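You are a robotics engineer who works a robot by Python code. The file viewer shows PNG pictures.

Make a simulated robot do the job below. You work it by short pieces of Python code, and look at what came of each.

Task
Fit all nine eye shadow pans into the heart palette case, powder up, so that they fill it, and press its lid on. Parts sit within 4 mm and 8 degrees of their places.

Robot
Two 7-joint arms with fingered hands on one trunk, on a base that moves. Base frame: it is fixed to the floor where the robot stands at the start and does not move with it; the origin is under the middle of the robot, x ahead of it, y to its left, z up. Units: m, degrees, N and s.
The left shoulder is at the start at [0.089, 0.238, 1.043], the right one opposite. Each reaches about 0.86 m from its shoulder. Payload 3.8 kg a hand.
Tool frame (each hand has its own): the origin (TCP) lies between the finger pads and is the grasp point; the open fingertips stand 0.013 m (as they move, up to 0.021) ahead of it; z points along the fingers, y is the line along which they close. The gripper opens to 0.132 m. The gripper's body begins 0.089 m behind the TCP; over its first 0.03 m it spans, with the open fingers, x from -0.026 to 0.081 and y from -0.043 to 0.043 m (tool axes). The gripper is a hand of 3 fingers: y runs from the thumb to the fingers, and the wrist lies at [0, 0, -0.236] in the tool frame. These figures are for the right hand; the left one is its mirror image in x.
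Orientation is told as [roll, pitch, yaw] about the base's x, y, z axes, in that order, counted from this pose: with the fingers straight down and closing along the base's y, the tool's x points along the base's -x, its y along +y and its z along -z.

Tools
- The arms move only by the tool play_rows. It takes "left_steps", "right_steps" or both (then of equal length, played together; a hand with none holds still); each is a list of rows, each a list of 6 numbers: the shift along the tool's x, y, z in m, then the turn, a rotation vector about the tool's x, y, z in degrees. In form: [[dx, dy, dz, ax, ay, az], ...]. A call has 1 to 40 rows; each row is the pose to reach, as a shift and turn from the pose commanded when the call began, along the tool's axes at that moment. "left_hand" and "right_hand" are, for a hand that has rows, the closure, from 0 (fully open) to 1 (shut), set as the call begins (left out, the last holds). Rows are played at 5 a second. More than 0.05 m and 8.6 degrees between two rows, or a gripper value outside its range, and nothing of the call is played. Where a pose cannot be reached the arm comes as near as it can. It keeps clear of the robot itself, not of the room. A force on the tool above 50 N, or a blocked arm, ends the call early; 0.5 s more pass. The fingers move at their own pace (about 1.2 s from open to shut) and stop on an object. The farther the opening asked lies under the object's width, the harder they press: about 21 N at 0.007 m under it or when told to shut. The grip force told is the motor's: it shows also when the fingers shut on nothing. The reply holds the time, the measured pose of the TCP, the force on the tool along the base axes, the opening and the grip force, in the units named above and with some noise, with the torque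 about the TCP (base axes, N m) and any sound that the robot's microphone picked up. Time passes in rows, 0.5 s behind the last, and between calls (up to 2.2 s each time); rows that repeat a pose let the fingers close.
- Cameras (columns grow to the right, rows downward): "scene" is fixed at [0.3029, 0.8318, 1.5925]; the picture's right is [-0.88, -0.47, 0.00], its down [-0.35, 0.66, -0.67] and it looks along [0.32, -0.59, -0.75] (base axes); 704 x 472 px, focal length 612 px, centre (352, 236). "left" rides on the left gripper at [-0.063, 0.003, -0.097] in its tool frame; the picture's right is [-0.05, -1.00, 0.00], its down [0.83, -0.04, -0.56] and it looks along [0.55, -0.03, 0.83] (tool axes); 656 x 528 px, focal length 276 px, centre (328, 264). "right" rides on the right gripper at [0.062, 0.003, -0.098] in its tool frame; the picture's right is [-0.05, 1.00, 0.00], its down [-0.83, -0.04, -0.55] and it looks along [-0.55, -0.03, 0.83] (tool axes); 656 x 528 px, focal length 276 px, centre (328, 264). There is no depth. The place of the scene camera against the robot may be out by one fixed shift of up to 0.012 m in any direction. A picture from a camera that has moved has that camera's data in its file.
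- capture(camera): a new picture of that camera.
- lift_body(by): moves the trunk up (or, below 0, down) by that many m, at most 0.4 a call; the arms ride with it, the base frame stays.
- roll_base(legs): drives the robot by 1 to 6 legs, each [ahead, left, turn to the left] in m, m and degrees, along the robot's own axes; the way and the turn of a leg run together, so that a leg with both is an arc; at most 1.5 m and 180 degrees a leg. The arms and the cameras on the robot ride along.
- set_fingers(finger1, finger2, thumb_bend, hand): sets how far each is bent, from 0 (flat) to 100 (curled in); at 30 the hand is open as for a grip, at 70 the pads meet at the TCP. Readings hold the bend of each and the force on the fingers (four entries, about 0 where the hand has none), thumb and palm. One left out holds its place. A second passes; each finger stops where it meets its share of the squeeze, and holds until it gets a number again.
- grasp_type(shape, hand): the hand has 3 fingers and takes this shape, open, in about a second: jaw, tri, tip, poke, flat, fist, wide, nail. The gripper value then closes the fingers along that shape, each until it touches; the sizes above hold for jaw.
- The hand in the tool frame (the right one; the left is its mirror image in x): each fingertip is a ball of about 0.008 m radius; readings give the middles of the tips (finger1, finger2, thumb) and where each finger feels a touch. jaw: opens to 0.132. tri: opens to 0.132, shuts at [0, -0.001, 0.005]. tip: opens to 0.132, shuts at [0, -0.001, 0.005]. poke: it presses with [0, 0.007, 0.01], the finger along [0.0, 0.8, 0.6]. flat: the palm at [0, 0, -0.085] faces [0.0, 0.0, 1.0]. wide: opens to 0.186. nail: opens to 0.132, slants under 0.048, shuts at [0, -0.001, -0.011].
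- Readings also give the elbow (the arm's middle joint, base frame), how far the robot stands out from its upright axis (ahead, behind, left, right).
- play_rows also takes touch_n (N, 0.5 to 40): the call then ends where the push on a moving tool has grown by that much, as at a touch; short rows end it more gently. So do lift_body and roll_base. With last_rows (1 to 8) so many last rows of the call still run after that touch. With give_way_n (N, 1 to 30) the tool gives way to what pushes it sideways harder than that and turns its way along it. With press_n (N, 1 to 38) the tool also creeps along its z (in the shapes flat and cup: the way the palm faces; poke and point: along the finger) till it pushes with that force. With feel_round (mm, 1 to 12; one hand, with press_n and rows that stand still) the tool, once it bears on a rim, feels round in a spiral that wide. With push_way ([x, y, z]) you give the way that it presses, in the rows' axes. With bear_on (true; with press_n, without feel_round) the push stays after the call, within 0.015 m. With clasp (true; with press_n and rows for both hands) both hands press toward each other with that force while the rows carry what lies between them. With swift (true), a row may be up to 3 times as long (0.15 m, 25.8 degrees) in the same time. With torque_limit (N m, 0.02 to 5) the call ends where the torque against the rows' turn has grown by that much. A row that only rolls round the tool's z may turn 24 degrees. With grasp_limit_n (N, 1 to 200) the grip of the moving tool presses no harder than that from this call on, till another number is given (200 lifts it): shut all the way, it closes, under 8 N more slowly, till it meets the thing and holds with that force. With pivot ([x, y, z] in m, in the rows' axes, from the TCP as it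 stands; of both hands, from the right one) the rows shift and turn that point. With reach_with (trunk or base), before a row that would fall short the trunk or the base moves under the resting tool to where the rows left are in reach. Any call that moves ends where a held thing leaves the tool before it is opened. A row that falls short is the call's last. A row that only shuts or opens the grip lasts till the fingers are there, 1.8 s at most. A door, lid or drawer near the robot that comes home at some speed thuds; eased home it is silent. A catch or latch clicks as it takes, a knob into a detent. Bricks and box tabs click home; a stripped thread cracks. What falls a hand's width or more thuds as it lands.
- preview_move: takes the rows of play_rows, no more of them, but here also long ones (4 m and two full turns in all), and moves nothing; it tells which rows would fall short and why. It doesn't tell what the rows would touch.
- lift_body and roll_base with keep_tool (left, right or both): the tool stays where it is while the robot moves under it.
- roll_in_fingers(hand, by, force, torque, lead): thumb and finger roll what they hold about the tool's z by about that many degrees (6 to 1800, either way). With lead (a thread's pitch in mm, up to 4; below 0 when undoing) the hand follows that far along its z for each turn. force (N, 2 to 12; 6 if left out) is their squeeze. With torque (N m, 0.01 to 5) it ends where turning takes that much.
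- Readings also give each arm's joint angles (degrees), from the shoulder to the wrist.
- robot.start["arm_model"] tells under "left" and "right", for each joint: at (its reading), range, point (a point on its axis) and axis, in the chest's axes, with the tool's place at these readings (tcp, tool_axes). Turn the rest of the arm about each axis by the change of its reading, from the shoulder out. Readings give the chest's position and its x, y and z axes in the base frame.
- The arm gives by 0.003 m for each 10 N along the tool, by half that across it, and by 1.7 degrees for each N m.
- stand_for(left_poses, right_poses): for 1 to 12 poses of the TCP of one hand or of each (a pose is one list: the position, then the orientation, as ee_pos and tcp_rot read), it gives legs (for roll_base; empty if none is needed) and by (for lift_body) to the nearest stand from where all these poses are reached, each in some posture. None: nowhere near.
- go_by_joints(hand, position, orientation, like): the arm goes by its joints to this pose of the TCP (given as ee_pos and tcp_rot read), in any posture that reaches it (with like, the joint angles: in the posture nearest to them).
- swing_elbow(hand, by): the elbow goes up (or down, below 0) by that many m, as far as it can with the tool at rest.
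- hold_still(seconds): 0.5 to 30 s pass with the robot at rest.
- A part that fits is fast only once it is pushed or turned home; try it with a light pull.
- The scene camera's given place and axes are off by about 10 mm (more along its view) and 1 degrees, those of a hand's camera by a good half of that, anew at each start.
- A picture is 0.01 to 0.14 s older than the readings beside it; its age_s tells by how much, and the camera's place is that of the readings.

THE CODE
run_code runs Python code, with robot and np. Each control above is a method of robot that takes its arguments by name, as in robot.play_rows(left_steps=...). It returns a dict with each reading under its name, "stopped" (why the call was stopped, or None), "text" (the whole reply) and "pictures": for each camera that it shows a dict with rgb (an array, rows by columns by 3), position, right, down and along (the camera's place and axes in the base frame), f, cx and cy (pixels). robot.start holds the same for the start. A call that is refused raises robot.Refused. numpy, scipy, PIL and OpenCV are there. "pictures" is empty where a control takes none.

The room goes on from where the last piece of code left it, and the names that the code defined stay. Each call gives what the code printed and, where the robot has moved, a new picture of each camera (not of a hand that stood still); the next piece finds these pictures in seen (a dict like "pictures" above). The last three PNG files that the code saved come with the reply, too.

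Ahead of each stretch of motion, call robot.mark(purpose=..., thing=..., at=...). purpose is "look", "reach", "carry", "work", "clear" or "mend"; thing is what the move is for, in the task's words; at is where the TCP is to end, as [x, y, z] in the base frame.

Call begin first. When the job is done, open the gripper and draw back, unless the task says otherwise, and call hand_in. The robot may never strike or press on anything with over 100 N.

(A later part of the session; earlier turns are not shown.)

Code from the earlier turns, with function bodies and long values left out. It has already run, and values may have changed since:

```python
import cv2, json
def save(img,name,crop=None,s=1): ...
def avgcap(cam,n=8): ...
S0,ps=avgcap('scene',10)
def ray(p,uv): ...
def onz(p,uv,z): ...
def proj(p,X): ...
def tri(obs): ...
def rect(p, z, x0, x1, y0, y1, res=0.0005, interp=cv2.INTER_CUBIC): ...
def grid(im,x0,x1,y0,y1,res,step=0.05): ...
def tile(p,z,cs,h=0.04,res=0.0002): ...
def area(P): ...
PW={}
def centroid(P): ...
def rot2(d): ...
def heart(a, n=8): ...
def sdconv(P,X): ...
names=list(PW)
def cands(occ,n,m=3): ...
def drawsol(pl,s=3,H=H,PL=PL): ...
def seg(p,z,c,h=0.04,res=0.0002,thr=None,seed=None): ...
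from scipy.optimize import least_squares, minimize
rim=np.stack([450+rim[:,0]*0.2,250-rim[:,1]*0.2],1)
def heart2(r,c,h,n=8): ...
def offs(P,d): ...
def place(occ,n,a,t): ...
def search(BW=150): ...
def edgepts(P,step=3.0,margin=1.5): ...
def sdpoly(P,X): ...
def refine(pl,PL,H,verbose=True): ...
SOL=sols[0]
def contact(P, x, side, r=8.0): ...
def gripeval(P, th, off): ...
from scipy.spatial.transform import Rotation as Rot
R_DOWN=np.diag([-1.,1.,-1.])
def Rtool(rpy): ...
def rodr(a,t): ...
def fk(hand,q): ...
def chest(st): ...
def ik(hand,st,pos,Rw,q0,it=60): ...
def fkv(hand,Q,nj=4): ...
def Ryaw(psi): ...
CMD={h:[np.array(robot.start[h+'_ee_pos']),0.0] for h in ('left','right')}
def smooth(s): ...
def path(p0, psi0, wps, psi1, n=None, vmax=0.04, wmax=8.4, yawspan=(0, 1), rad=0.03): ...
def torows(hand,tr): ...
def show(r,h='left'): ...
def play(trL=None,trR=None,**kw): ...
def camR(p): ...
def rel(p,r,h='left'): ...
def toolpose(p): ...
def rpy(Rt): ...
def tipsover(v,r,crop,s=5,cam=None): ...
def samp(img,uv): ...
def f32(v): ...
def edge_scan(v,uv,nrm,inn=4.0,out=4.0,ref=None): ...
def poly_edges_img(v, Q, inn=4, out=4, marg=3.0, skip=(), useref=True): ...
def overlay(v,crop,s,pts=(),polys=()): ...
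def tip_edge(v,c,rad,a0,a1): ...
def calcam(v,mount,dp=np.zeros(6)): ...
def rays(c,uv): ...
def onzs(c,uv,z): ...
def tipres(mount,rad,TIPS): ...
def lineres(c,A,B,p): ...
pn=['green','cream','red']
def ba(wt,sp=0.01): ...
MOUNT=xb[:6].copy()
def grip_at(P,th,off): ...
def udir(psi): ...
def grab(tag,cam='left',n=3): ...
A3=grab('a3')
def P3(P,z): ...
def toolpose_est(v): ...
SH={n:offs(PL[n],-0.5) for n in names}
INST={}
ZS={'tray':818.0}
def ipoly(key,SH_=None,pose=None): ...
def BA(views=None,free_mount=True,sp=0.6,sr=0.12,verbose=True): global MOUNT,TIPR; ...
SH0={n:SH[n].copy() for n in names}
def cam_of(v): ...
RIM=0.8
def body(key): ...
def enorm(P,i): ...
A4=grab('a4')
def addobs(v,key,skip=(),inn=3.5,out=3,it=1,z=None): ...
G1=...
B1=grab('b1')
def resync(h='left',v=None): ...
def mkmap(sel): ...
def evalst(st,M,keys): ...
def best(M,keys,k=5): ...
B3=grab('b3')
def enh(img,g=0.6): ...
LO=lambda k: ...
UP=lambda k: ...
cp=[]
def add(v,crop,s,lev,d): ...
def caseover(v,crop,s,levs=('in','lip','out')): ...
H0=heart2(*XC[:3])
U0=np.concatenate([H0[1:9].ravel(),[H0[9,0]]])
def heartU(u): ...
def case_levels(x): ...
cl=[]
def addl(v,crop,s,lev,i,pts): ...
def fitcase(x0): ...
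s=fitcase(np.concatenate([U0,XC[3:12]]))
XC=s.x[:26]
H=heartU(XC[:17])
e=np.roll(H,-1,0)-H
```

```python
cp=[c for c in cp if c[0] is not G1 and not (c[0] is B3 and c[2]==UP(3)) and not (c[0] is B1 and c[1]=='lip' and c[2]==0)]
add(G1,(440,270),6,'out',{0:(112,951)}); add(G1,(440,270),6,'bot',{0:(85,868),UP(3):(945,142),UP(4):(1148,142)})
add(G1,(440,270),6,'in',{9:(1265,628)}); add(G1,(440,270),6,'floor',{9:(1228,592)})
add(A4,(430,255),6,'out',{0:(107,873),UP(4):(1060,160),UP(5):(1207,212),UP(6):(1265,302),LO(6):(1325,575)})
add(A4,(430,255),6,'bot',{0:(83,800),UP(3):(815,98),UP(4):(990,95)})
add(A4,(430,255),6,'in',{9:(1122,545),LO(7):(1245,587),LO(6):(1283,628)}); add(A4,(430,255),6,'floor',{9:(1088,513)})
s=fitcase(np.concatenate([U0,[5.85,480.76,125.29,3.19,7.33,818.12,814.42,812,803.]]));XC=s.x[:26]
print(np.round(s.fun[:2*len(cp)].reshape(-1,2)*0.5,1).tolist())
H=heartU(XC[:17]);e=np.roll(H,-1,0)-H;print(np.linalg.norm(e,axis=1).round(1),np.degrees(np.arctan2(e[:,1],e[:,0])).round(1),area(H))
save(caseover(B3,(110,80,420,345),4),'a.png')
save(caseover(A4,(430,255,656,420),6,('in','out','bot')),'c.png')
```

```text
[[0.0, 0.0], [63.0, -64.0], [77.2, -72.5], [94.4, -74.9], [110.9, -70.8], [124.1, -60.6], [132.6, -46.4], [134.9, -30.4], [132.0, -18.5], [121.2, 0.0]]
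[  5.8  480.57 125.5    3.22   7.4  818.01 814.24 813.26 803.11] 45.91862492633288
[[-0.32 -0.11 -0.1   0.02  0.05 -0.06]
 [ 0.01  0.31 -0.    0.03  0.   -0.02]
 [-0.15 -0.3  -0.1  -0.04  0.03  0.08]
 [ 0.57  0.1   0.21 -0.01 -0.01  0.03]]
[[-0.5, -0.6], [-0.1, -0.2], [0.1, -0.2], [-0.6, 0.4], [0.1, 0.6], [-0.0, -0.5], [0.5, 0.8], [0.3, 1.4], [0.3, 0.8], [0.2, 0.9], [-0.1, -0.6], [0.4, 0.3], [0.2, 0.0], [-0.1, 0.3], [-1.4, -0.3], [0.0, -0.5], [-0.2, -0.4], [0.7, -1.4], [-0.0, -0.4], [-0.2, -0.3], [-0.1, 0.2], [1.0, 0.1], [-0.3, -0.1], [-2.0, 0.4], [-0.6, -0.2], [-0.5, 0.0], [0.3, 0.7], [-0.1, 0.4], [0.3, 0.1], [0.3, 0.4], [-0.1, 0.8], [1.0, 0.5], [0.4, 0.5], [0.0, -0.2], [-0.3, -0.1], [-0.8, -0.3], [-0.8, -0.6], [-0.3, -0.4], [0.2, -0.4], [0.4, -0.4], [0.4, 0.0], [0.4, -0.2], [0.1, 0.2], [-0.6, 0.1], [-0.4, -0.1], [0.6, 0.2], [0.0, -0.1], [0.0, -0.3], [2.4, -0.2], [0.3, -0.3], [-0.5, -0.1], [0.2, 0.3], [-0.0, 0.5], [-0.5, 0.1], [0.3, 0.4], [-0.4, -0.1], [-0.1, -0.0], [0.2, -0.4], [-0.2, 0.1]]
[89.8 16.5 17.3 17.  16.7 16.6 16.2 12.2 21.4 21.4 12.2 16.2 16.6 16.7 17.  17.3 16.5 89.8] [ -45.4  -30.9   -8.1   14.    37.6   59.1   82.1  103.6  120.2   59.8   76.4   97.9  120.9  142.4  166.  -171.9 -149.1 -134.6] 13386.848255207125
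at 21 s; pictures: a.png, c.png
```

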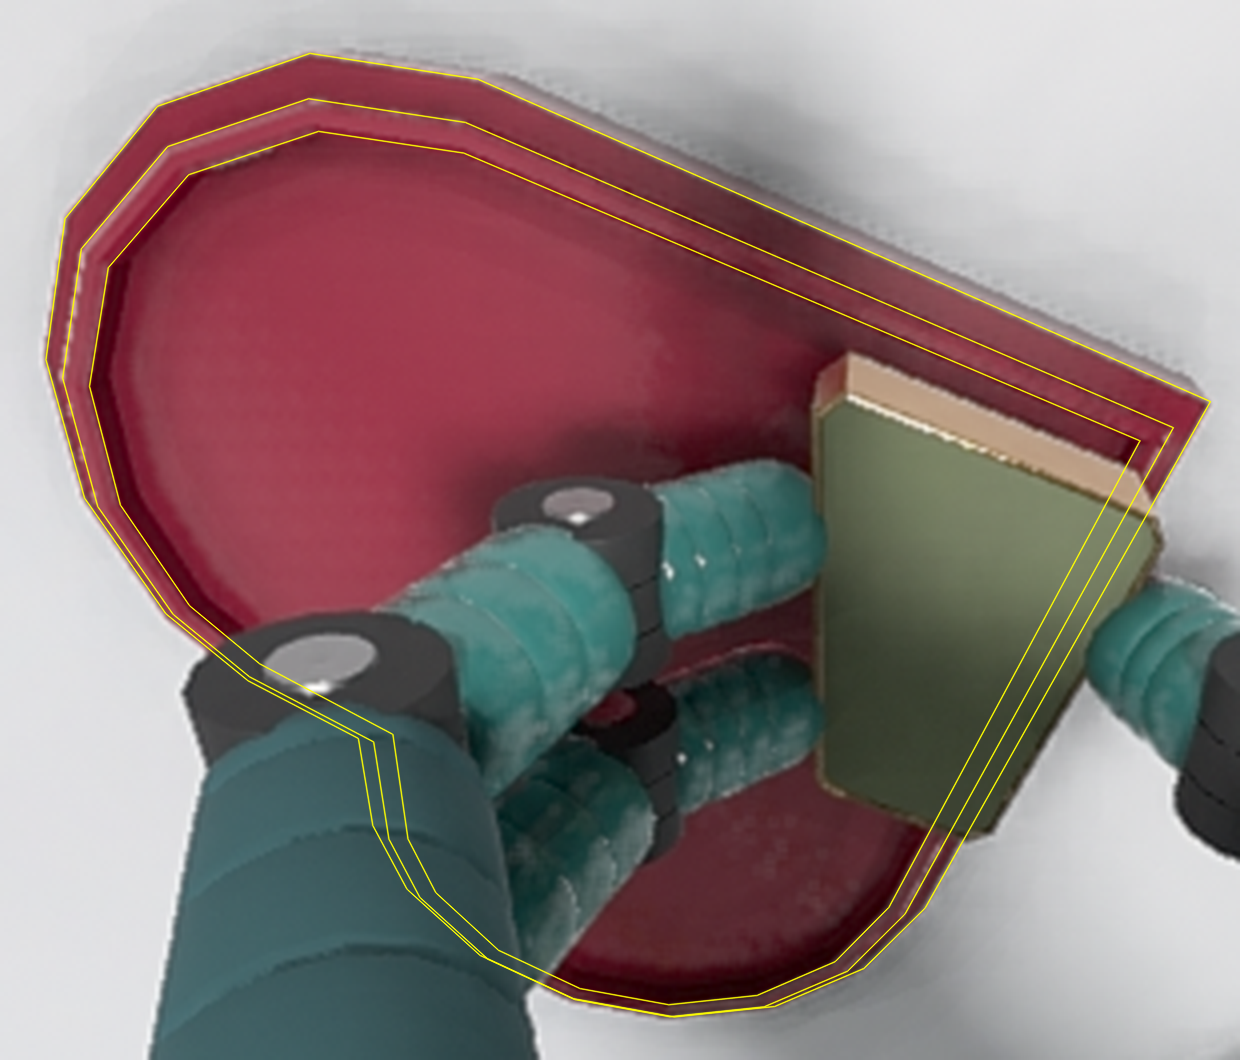

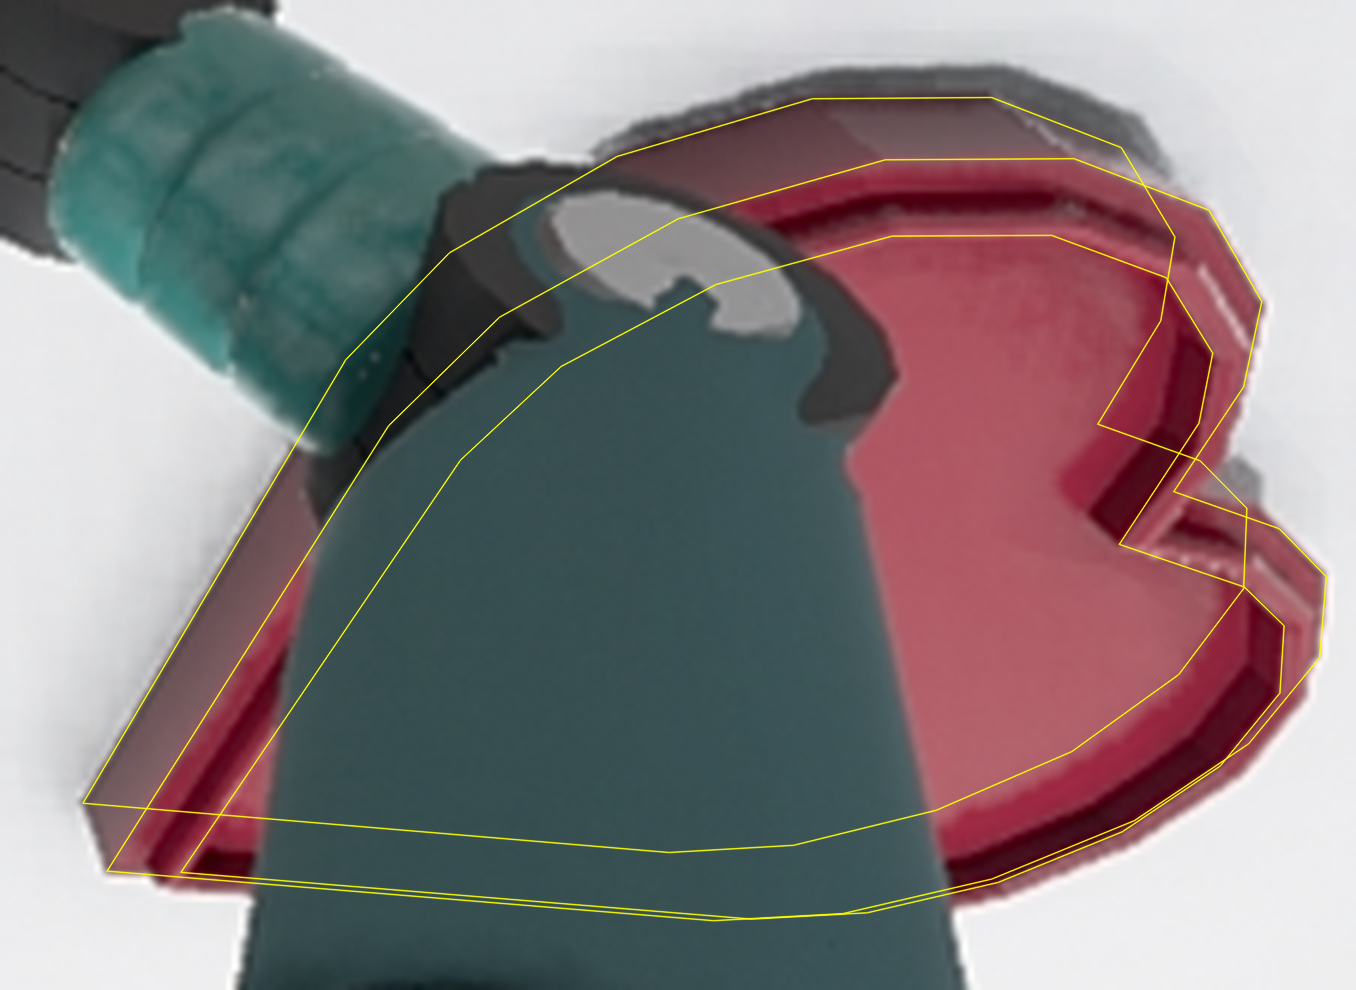

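```python
XC[14:16]=[130.8,-14.4]; H=heartU(XC[:17]); CASE=dict(a=XC[17],t=XC[18:20].copy())
def scam(d,p=S0):
    Rc=Rot.from_rotvec(np.radians(d[3:6])).as_matrix()@camR(p)
    return dict(position=p['position']+d[:3]/1000,right=Rc[:,0],down=Rc[:,1],along=Rc[:,2],f=p['f'],cx=p['cx'],cy=p['cy'],rgb=p['rgb'])
SE={n:poly_edges_img(S0,proj(S0,P3(PW[n],0.812)),2.5,2,1.5,useref=None) for n in names}
L=case_levels(XC)
rimuv=proj(S0,P3(rim[[0]+list(range(17,0,-1))],0.806)); mid=(L['in']+L['lip'])/2
def rf(d):
    c=scam(d);out=[]
    for n in pn:
        W=P3(offs(ipoly(n+'0'),d[6]),ZS['tray']/1000)
        out+=[lineres(c,W[i],W[(i+1)%len(W)],p)*np.sqrt(min(1,4/len(p)))/0.3 for i,p in SE[n]]
    out.append((proj(c,mid)-rimuv).ravel()/1.0)
    out.append((proj(c,L['out'][0])-[350+893/8,170+538/8])/0.5)
    return np.concatenate(out+[d[:3]/12,d[3:6]/1.0])
s=least_squares(rf,np.zeros(7),loss='soft_l1');SD=s.x;print(SD.round(2),s.cost,len(s.fun))
SC=scam(SD)
for n in names:
    if n in pn: continue
    W0=onzs(SC,proj(S0,P3(PW[n],0.812)),ZS['tray']/1000)[:,:2]*1000; W0=offs(W0,-0.6)
    def r2(x):
        W=P3(offs(x.reshape(-1,2),SD[6]),ZS['tray']/1000)
        return np.concatenate([lineres(SC,W[i],W[(i+1)%len(W)],p)*np.sqrt(min(1,6/len(p)))/0.4 for i,p in SE[n]]+[(x-W0.ravel())/1.0])
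    W=least_squares(r2,W0.ravel(),loss='soft_l1').x.reshape(-1,2)
    c=centroid(W);SH[n]=W-c;SH0[n]=SH[n].copy();INST[n+'0']['pose']=np.array([*c,0.0]);print(n,c.round(1),np.abs(W-W0).max().round(1))
w=dict(S0);save(overlay(w,(110,265,440,445),4,[],[proj(SC,P3(ipoly(n+'0'),ZS['tray']/1000)) for n in names]),'a.png')
def layout():
    global SOL
    PB={n:offs(SH[n],RIM) for n in names}
    SOL=refine(SOL,PB,H); return PB
PB=layout()
save(drawsol(SOL,6,H,PB),'b.png')
for n in names: print(n,round(SOL[n][0],1),SOL[n][1].round(1))
```

```text
[  0.26 -10.13  14.97   0.6   -0.17  -0.09  -0.05] 34.28306740264919 330
orange [696.  577.6] 2.2
purple [767.7 605.2] 1.0
pink [677.7 495.5] 1.7
black [752.5 504.2] 1.3
brown [728.6 400.1] 3.1
blue [812.9 427.5] 1.9
gap [1.47 1.16] rms 0.53 cost 38.4
cream 69.0 [70.  45.4]
green 195.2 [28.6  3.5]
red 168.4 [79.9  8.8]
orange 213.0 [102.1 -54.5]
purple 61.2 [110.9  50.7]
pink 250.6 [113.4  20.3]
black 188.8 [ 56.9 -15.7]
brown 37.1 [106.1 -20.4]
blue 40.1 [ 63.2 -46.4]
at 21 s; pictures: a.png, b.png
```

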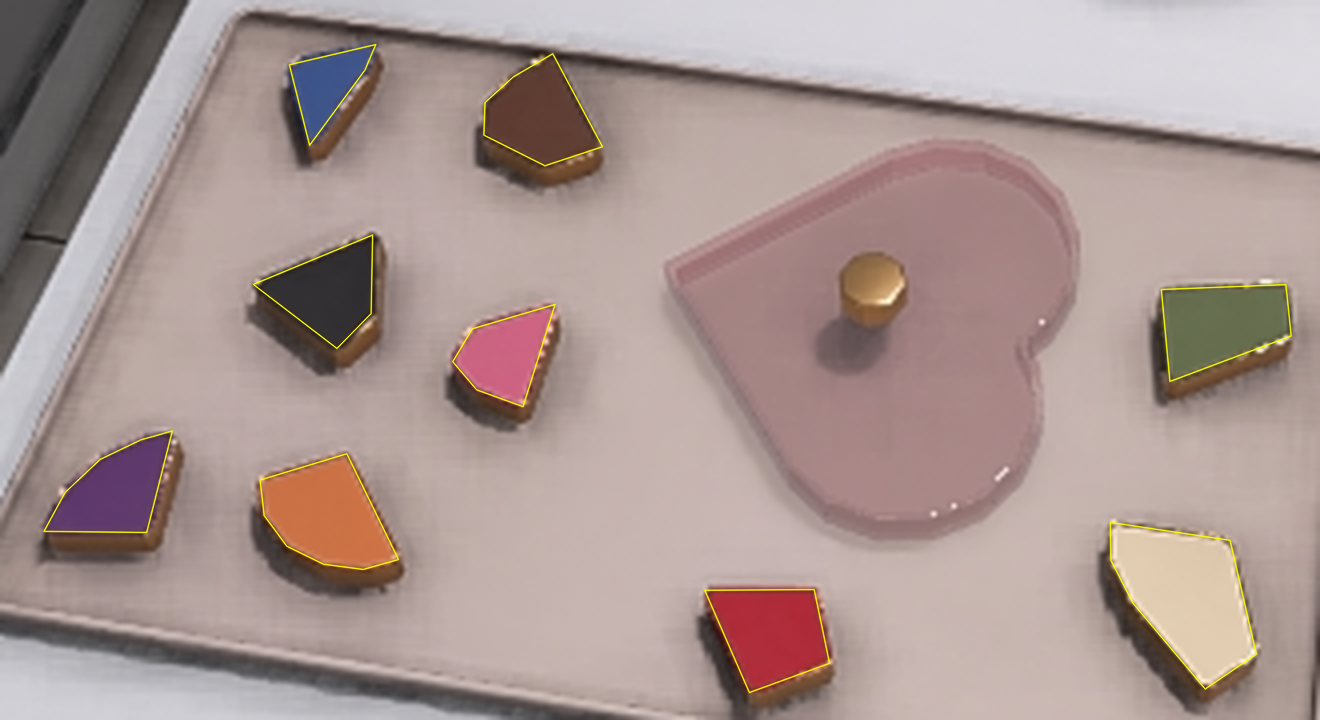

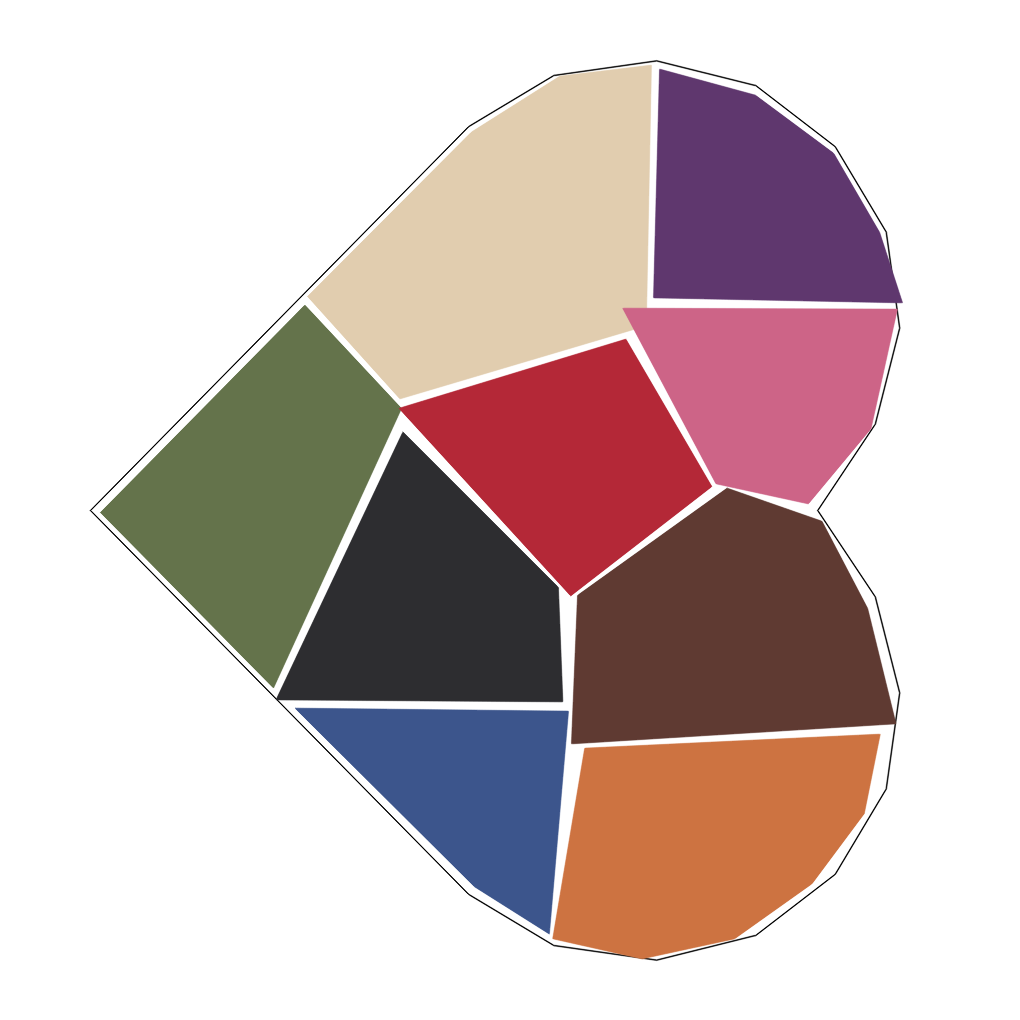

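```python
def held_poly(c,n,x,d=0.0,dz=0.0):
    # x: (tx,ty,theta,tz,tiltx,tilty) in a z-up frame riding with the tool (yaw frame)
    Ry=c['R']@R_DOWN.T
    P=np.column_stack([offs(SH[n],d)@rot2(x[2]).T,np.full(len(SH[n]),dz)])@Rot.from_rotvec(np.radians([x[4],x[5],0])).as_matrix().T+[x[0],x[1],x[3]]
    return c['P']+P@Ry.T/1000
def fit_held(v,n,x0,zs=0.5,verbose=True):
    c=cam_of(v);x=np.array(x0,float)
    for it,(inn,out) in enumerate([(6,5),(3.5,3)]):
        E=poly_edges_img(v,proj(c,held_poly(c,n,x)),inn,out,7,useref=None)
        # drop points hidden by fingertips
        T=[c['P']+c['R']@np.array(t)-c['position'] for t in v['r']['left_fingertips']]
        E=[(i,p[np.min([np.linalg.norm(np.cross(rays(c,p),t),axis=1) for t in T],0)>0.0095]) for i,p in E];E=[e for e in E if len(e[1])>2]
        def rf(y):
            W=held_poly(c,n,y)
            return np.concatenate([lineres(c,W[i],W[(i+1)%len(W)],p)*np.sqrt(min(1,8/len(p)))/0.3 for i,p in E]+[[(y[3]-x0[3])/zs],y[4:6]/1.0])
        s=least_squares(rf,x,loss='soft_l1');x=s.x
    if verbose: print('held',n,x.round(2),'cost',round(s.cost,1),[(i,len(p)) for i,p in E])
    return x,E
def held_guess(key,v):
    c=cam_of(v);psi=v['cmd'][1];I=INST[key]['pose']
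    return np.array([*(rot2(-psi)@(I[:2]-c['P'][:2]*1000)),I[2]-psi,ZS[INST[key]['z']]-c['P'][2]*1000,0,0])
x0=held_guess('green1',G1);print(x0)
for w in (G1,B1,B3): xh,E=fit_held(w,'green',x0)
c=cam_of(B3)
save(overlay(B3,(280,150,420,310),7,[e[1] for e in E],[proj(c,held_poly(c,'green',xh)),proj(c,held_poly(c,'green',xh,RIM,-12))]),'a.png')
def target_pose(n,shift=(0,0),dth=0):
    return np.array([*(rot2(CASE['a'])@(SOL[n][1]+shift)+CASE['t']),SOL[n][0]+CASE['a']+dth])
def tool_for(T,xh,near):
    psi=T[2]-xh[2];psi+=360*np.round((near-psi)/360)
    return (T[:2]-rot2(psi)@xh[:2])/1000,psi
T=target_pose('green');xy,psi=tool_for(T,xh,-110);print(T,xy,psi,'offset',((c['P']-B3['cmd'][0])*1000).round(1),rpy(c['R']))
Pg=offs(SH['green'],RIM)@rot2(SOL['green'][0]).T+SOL['green'][1];print(-sdpoly(H,Pg).round(2))
```

```text
[  0.64717427   1.01828136 -48.19733353  -2.41326033   0.           0.        ]
held green [  0.74  -0.35 -48.67  -1.91   0.08   0.39] cost 14.6 [(0, 34), (1, 28), (2, 43), (3, 77)]
held green [  1.05  -0.43 -47.82  -1.6   -0.31   0.5 ] cost 14.1 [(0, 32), (1, 28), (2, 43), (3, 75)]
held green [  1.35  -0.61 -48.6   -1.4   -0.08  -0.96] cost 15.2 [(0, 35), (1, 28), (2, 44), (3, 78)]
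[508.64028848 131.85009418 201.00025238] [0.50968532 0.13290367] -110.40378791210841 offset [ 0.1 -0.7 -0.2] [  -0.0176146    -0.11506556 -110.54149692]
[ 1.06 24.91  1.53  0.96]
at 21 s; pictures: a.png
```

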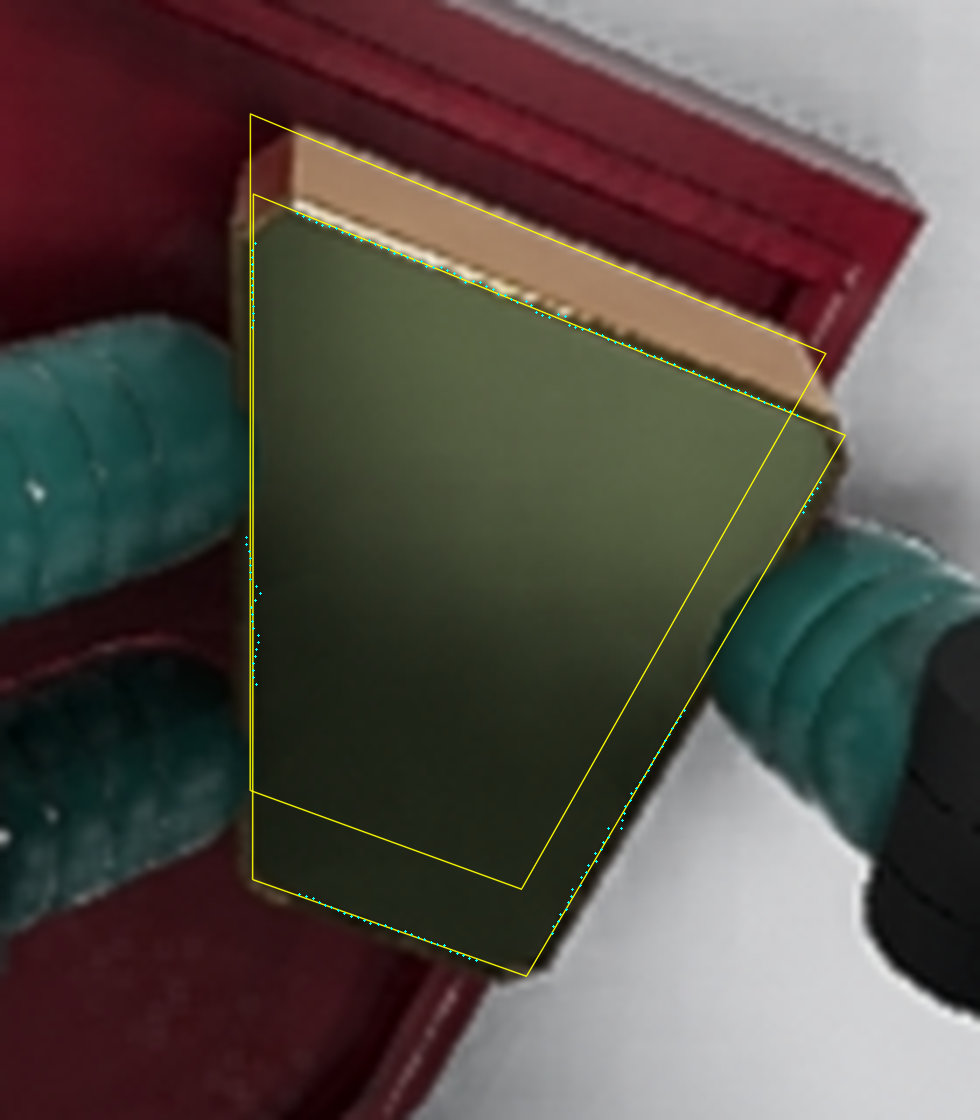

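```python
def profiles(v,W3,i,half=4):
    c=cam_of(v);a,b=W3[i],W3[(i+1)%len(W3)];e=(b-a)/np.linalg.norm(b-a);n=np.array([e[1],-e[0],0])
    t=np.linspace(0.2,0.8,40)[:,None,None];s=np.arange(-2,half,0.2)[None,:,None]/1000
    return samp(f32(v),proj(c,a+(b-a)*t+n*s)).mean(0),s.ravel()*1000
W=P3(ipoly('green1'),ZS['tray']/1000)
for i in range(4):
    pr,s_=profiles(A3,W,i,2.7)
    print(i,' '.join('%4d'%x for x in pr[:,2]))
    print(i,' '.join('%4d'%x for x in pr[:,0]-pr[:,1]))
print(' ',' '.join('%4.1f'%x for x in s_))
b=(0.455,0.515,0.30,0.37)
im=rect(cam_of(A3),ZS['tray']/1000,*b,0.00007)
f_=lambda P:np.round(np.stack([(P[:,0]/1000-b[0])/0.00007,(b[3]-P[:,1]/1000)/0.00007],1)*16).astype(np.int32)
cv2.polylines(im,[f_(ipoly('green1')),f_(offs(ipoly('green1'),1.0))],True,(0,255,255),1,cv2.LINE_AA,4)
save(im,'a.png')
```

```text
0   78   78   78   78   78   79   79   80   79   76   67   54   45   47   56   69   84  102  116  122  124  124  124  124
0  -10  -10  -10  -10  -10  -10   -9   -8   -7   -5   -1    1    5    9   12   14   15   15   15   15   15   14   14   14
1   80   80   80   80   80   81   81   81   79   72   59   55   66   74   78   88  107  121  127  129  129  129  129  130
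1  -10  -10  -10  -10   -9   -9   -8   -7   -5   -2    1    6   10   13   15   16   16   16   15   15   15   15   15   15
2   77   77   77   77   77   77   77   77   77   75   70   64   61   64   68   66   70   82   94  105  111  113  115  115
2   -9  -10  -10  -10   -9   -9   -9   -8   -7   -3    0    6   13   17   20   21   20   18   17   15   14   13   13   14
3   61   61   61   60   59   59   59   58   57   54   48   42   43   51   63   66   59   52   50   51   55   61   65   69
3   -7   -7   -7   -7   -7   -7   -7   -6   -4   -2    0    4    8   12   14   15   15   14   13   11   10    9    9    9
  -2.0 -1.8 -1.6 -1.4 -1.2 -1.0 -0.8 -0.6 -0.4 -0.2 -0.0  0.2  0.4  0.6  0.8  1.0  1.2  1.4  1.6  1.8  2.0  2.2  2.4  2.6
at 21 s; pictures: a.png
```

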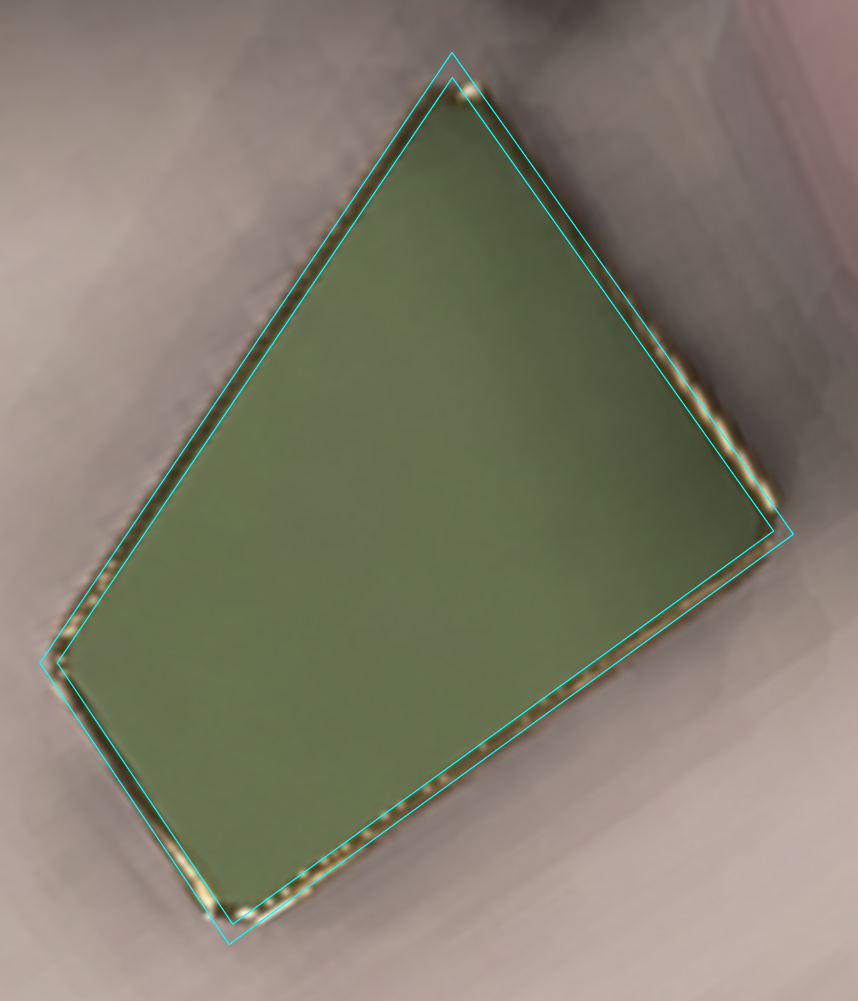

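```python
RIM=1.25
PB=layout()
def gaps(n,T,others=()):
    Pw=offs(SH[n],RIM)@rot2(T[2]).T+T[:2];Hw=H@rot2(CASE['a']).T+CASE['t'];out=[]
    for i in range(len(Pw)):
        a,b=Pw[i],Pw[(i+1)%len(Pw)];L=np.linalg.norm(b-a);X=np.array([a+(b-a)*min(3/L,0.4),b+(a-b)*min(3/L,0.4)])
        ds={'wall':-sdpoly(Hw,X)};ds.update({k:sdpoly(body(k),X) for k in others})
        k=min(ds,key=lambda k:ds[k].mean())
        if ds[k].min()<5: out.append((i,k,ds[k].round(1).tolist()))
    return out
T=target_pose('green');print(T,gaps('green',T))
Tin=target_pose('green',(1.5,0));print(gaps('green',Tin))
xy,psi=tool_for(Tin,xh,-110); off=(c['P']-B3['cmd'][0])
r=play(path(*CMD['left'],[[*(xy-off[:2]),0.840],[*(xy-off[:2]),0.8305]],psi,vmax=0.005,yawspan=(0,0.5),rad=0.004),touch_n=3)
B4=grab('b4');B4['tp']=toolpose_est(B4)
save(caseover(B4,(100,80,440,380),4),'a.png')
save(enh(B4['rgb']),'b.png',(260,130,440,345),6)
```

```text
gap [0.68 0.58] rms 0.53 cost 39.3
[508.48731037 131.83826576 200.96126069] [(0, 'wall', [3.3, 26.2]), (1, 'wall', [22.1, 4.0]), (2, 'wall', [1.0, 0.9]), (3, 'wall', [0.4, 0.5])]
[(0, 'wall', [4.4, 27.2]), (2, 'wall', [2.0, 2.0]), (3, 'wall', [1.5, 1.5])]
t 22.6 stopped None | pos [0.511, 0.1329, 0.8294] rot [0.0, -0.2, -110.3] F [0.0, 0.2, 0.3] open 0.0319 grip 8.2
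   tips [[-0.0122, 0.0218, 0.005], [0.0125, 0.0217, 0.0049], [0.001, -0.0243, 0.0039]] ff [4.5, 2.6, 0.0, 0.0, 6.8, 0.0] q [-48.9, 133.3, 75.1, 115.8, -77.8, 71.8, -128.7] elbow [0.3934, 0.3957, 1.1526]
   > left_touch: [[-0.012, 0.0163, 0.0054], [0.0112, 0.0144, 0.0056], [-0.0019, -0.0181, 0.0044]]
   > left joints allow a turn about the tool's z of: [40.0, -300.0]
cam-cmd [-0.2 -1.5 -0.9] [-0.02 -0.14  0.13] ee-cmd [ 0.  -0.8 -1.1]
at 23 s; pictures: scene, left, a.png, b.png
```

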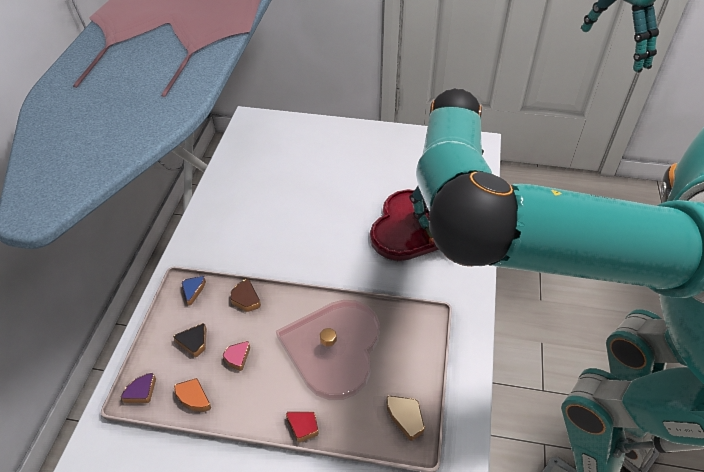

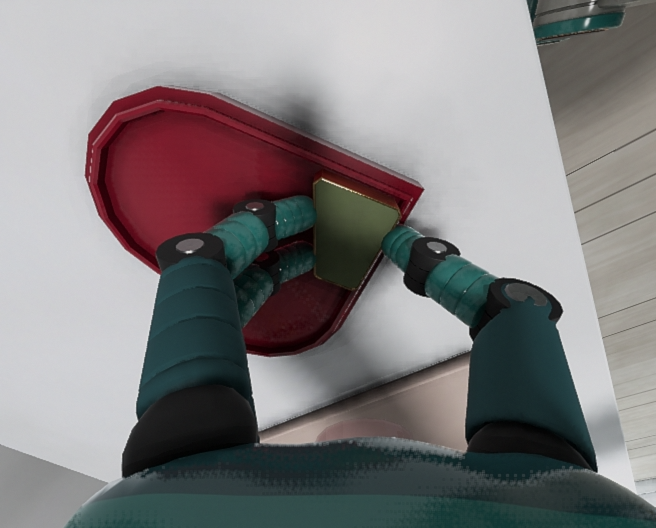

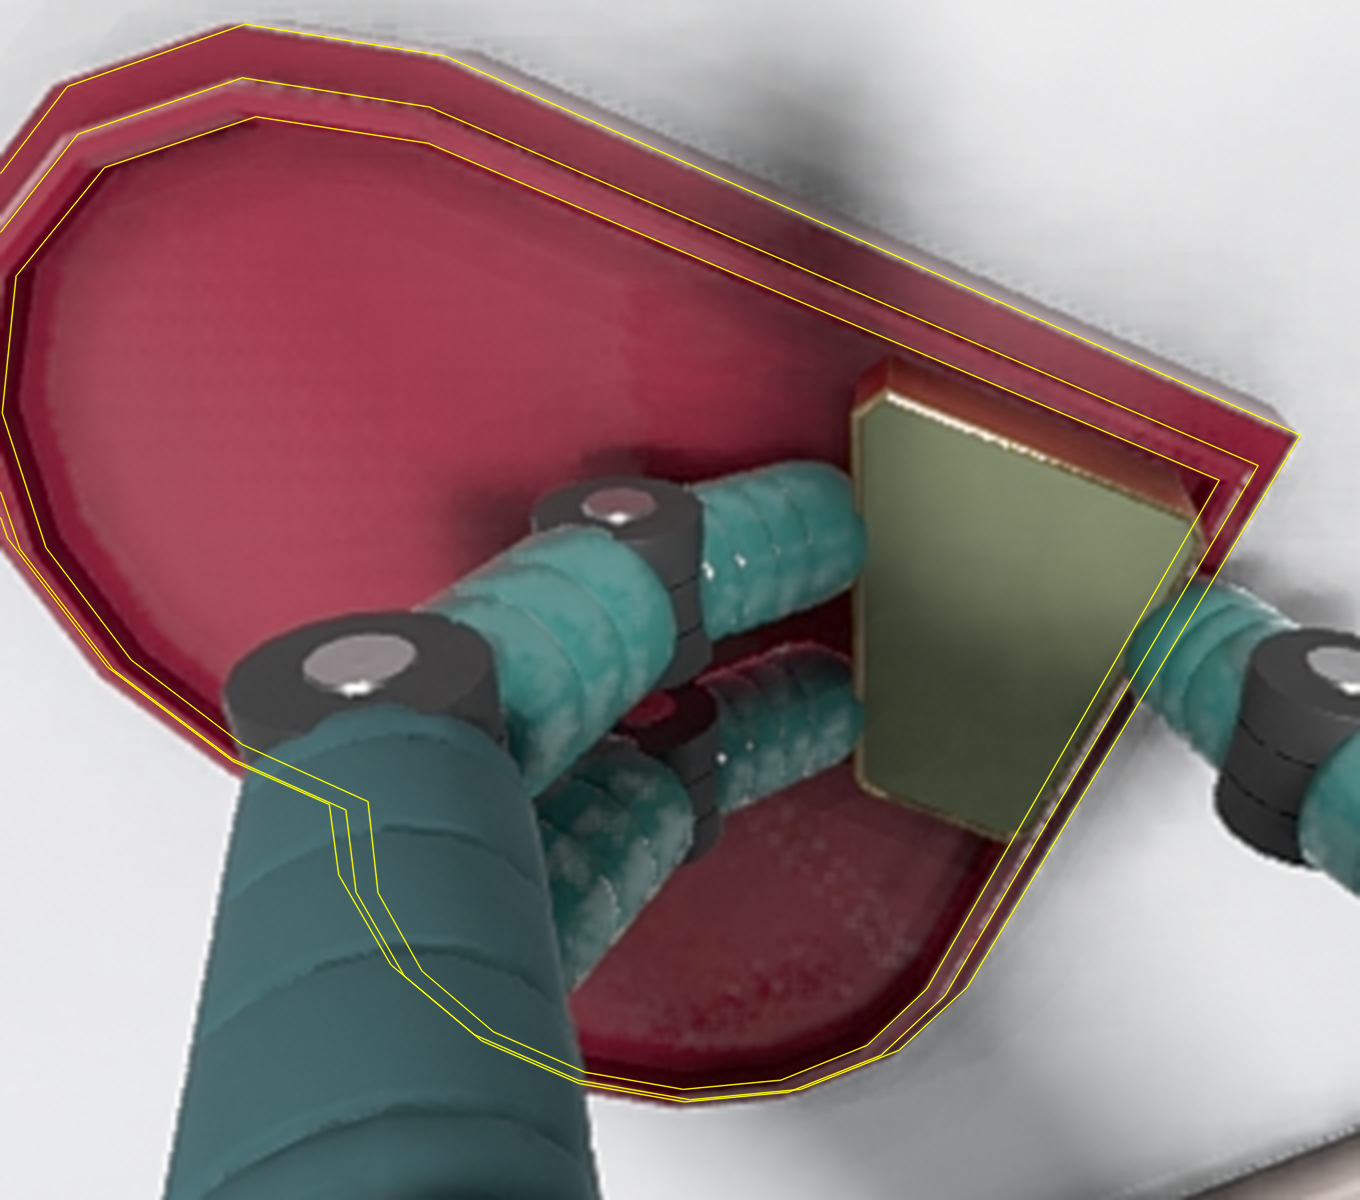

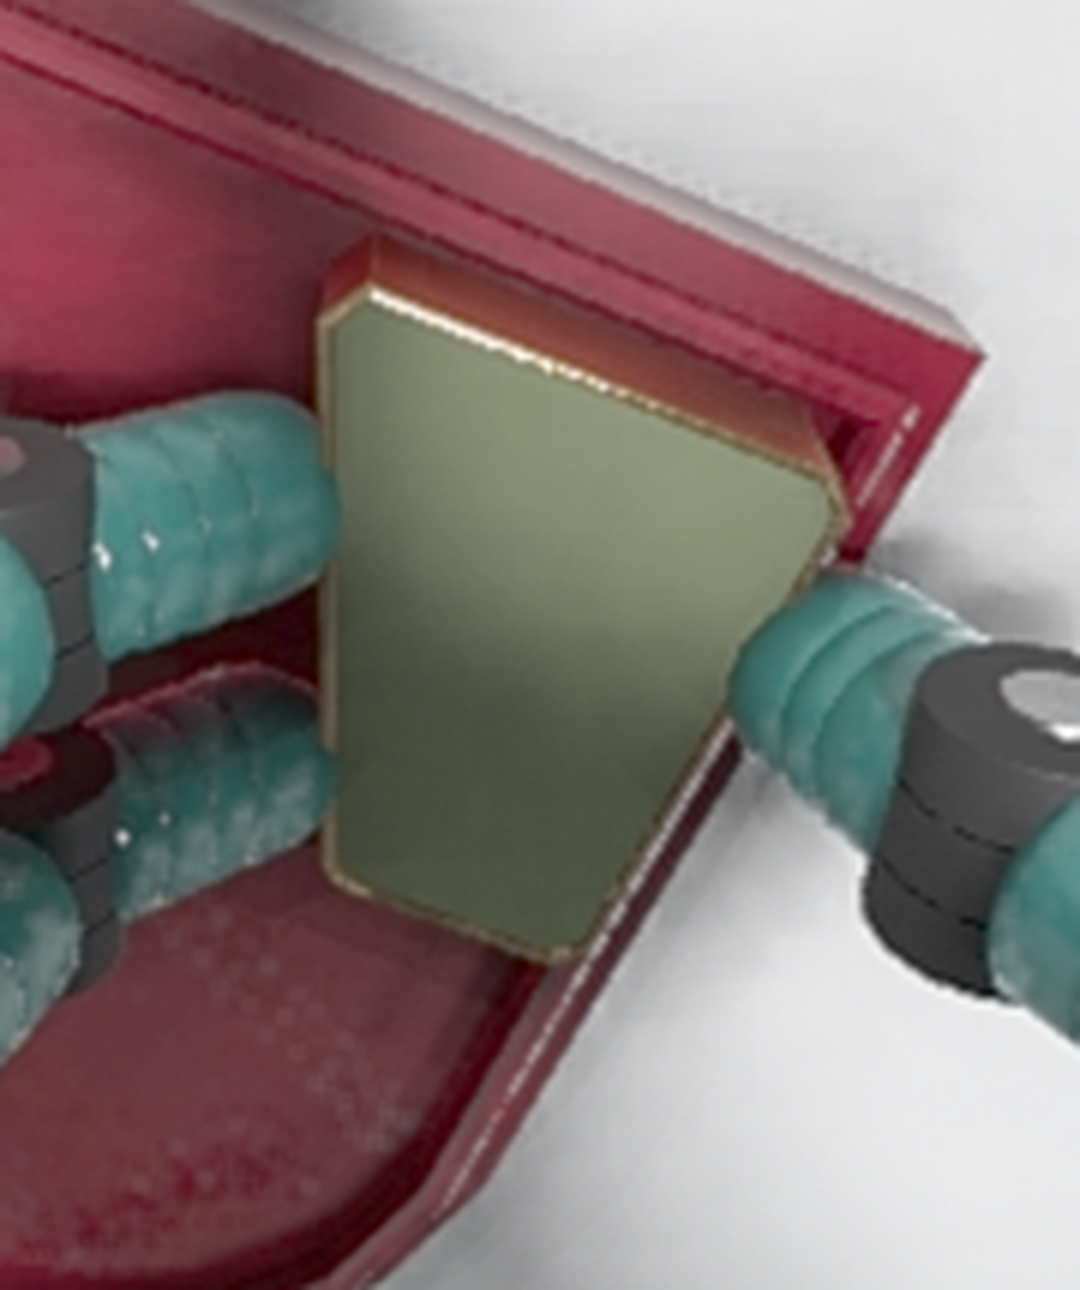

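```python
def hold(n): return [(CMD['left'][0].copy(),CMD['left'][1])]*n
def nudge(d,n=3,h=3,dpsi=0,**kw):
    p,y=CMD['left'];d=np.array(d,float)/1000
    tr=[(p+d*k/n,y+dpsi*k/n) for k in range(1,n+1)]+[(p+d,y+dpsi)]*h
    return play(tr,**kw)
d=rot2(CASE['a'])@[-2.46,0.36]
r=nudge([*d,-0.8])
B5=grab('b5');B5['tp']=toolpose_est(B5)
save(caseover(B5,(100,80,440,380),4),'a.png')
save(enh(B5['rgb']),'b.png',(260,130,440,345),6)
```

```text
t 23.9 stopped None | pos [0.5081, 0.1328, 0.8289] rot [0.1, -0.2, -110.3] F [1.0, 0.0, -0.8] open 0.0304 grip 8.4
   tips [[-0.0122, 0.0218, 0.005], [0.0122, 0.0209, 0.0049], [0.001, -0.0243, 0.0039]] ff [3.8, 3.0, 0.0, 0.0, 6.2, 0.0] q [-48.9, 133.0, 75.1, 116.2, -77.9, 71.8, -128.5] elbow [0.3921, 0.397, 1.1543]
   > left_mean force: [0.27, -0.4, -0.13]
   > left_touch: [[-0.0119, 0.016, 0.0054], [0.0113, 0.0152, 0.0047], [-0.002, -0.0184, 0.0038]]
   > right_mean force: [0.05, 0.01, 0.35]
   > left joints allow a turn about the tool's z of: [40.0, -300.0]
cam-cmd [ 1.3 -1.9  0.5] [ 0.02 -0.17 -0.01] ee-cmd [-0.4 -1.  -0.8]
at 24 s; pictures: scene, a.png, b.png
```

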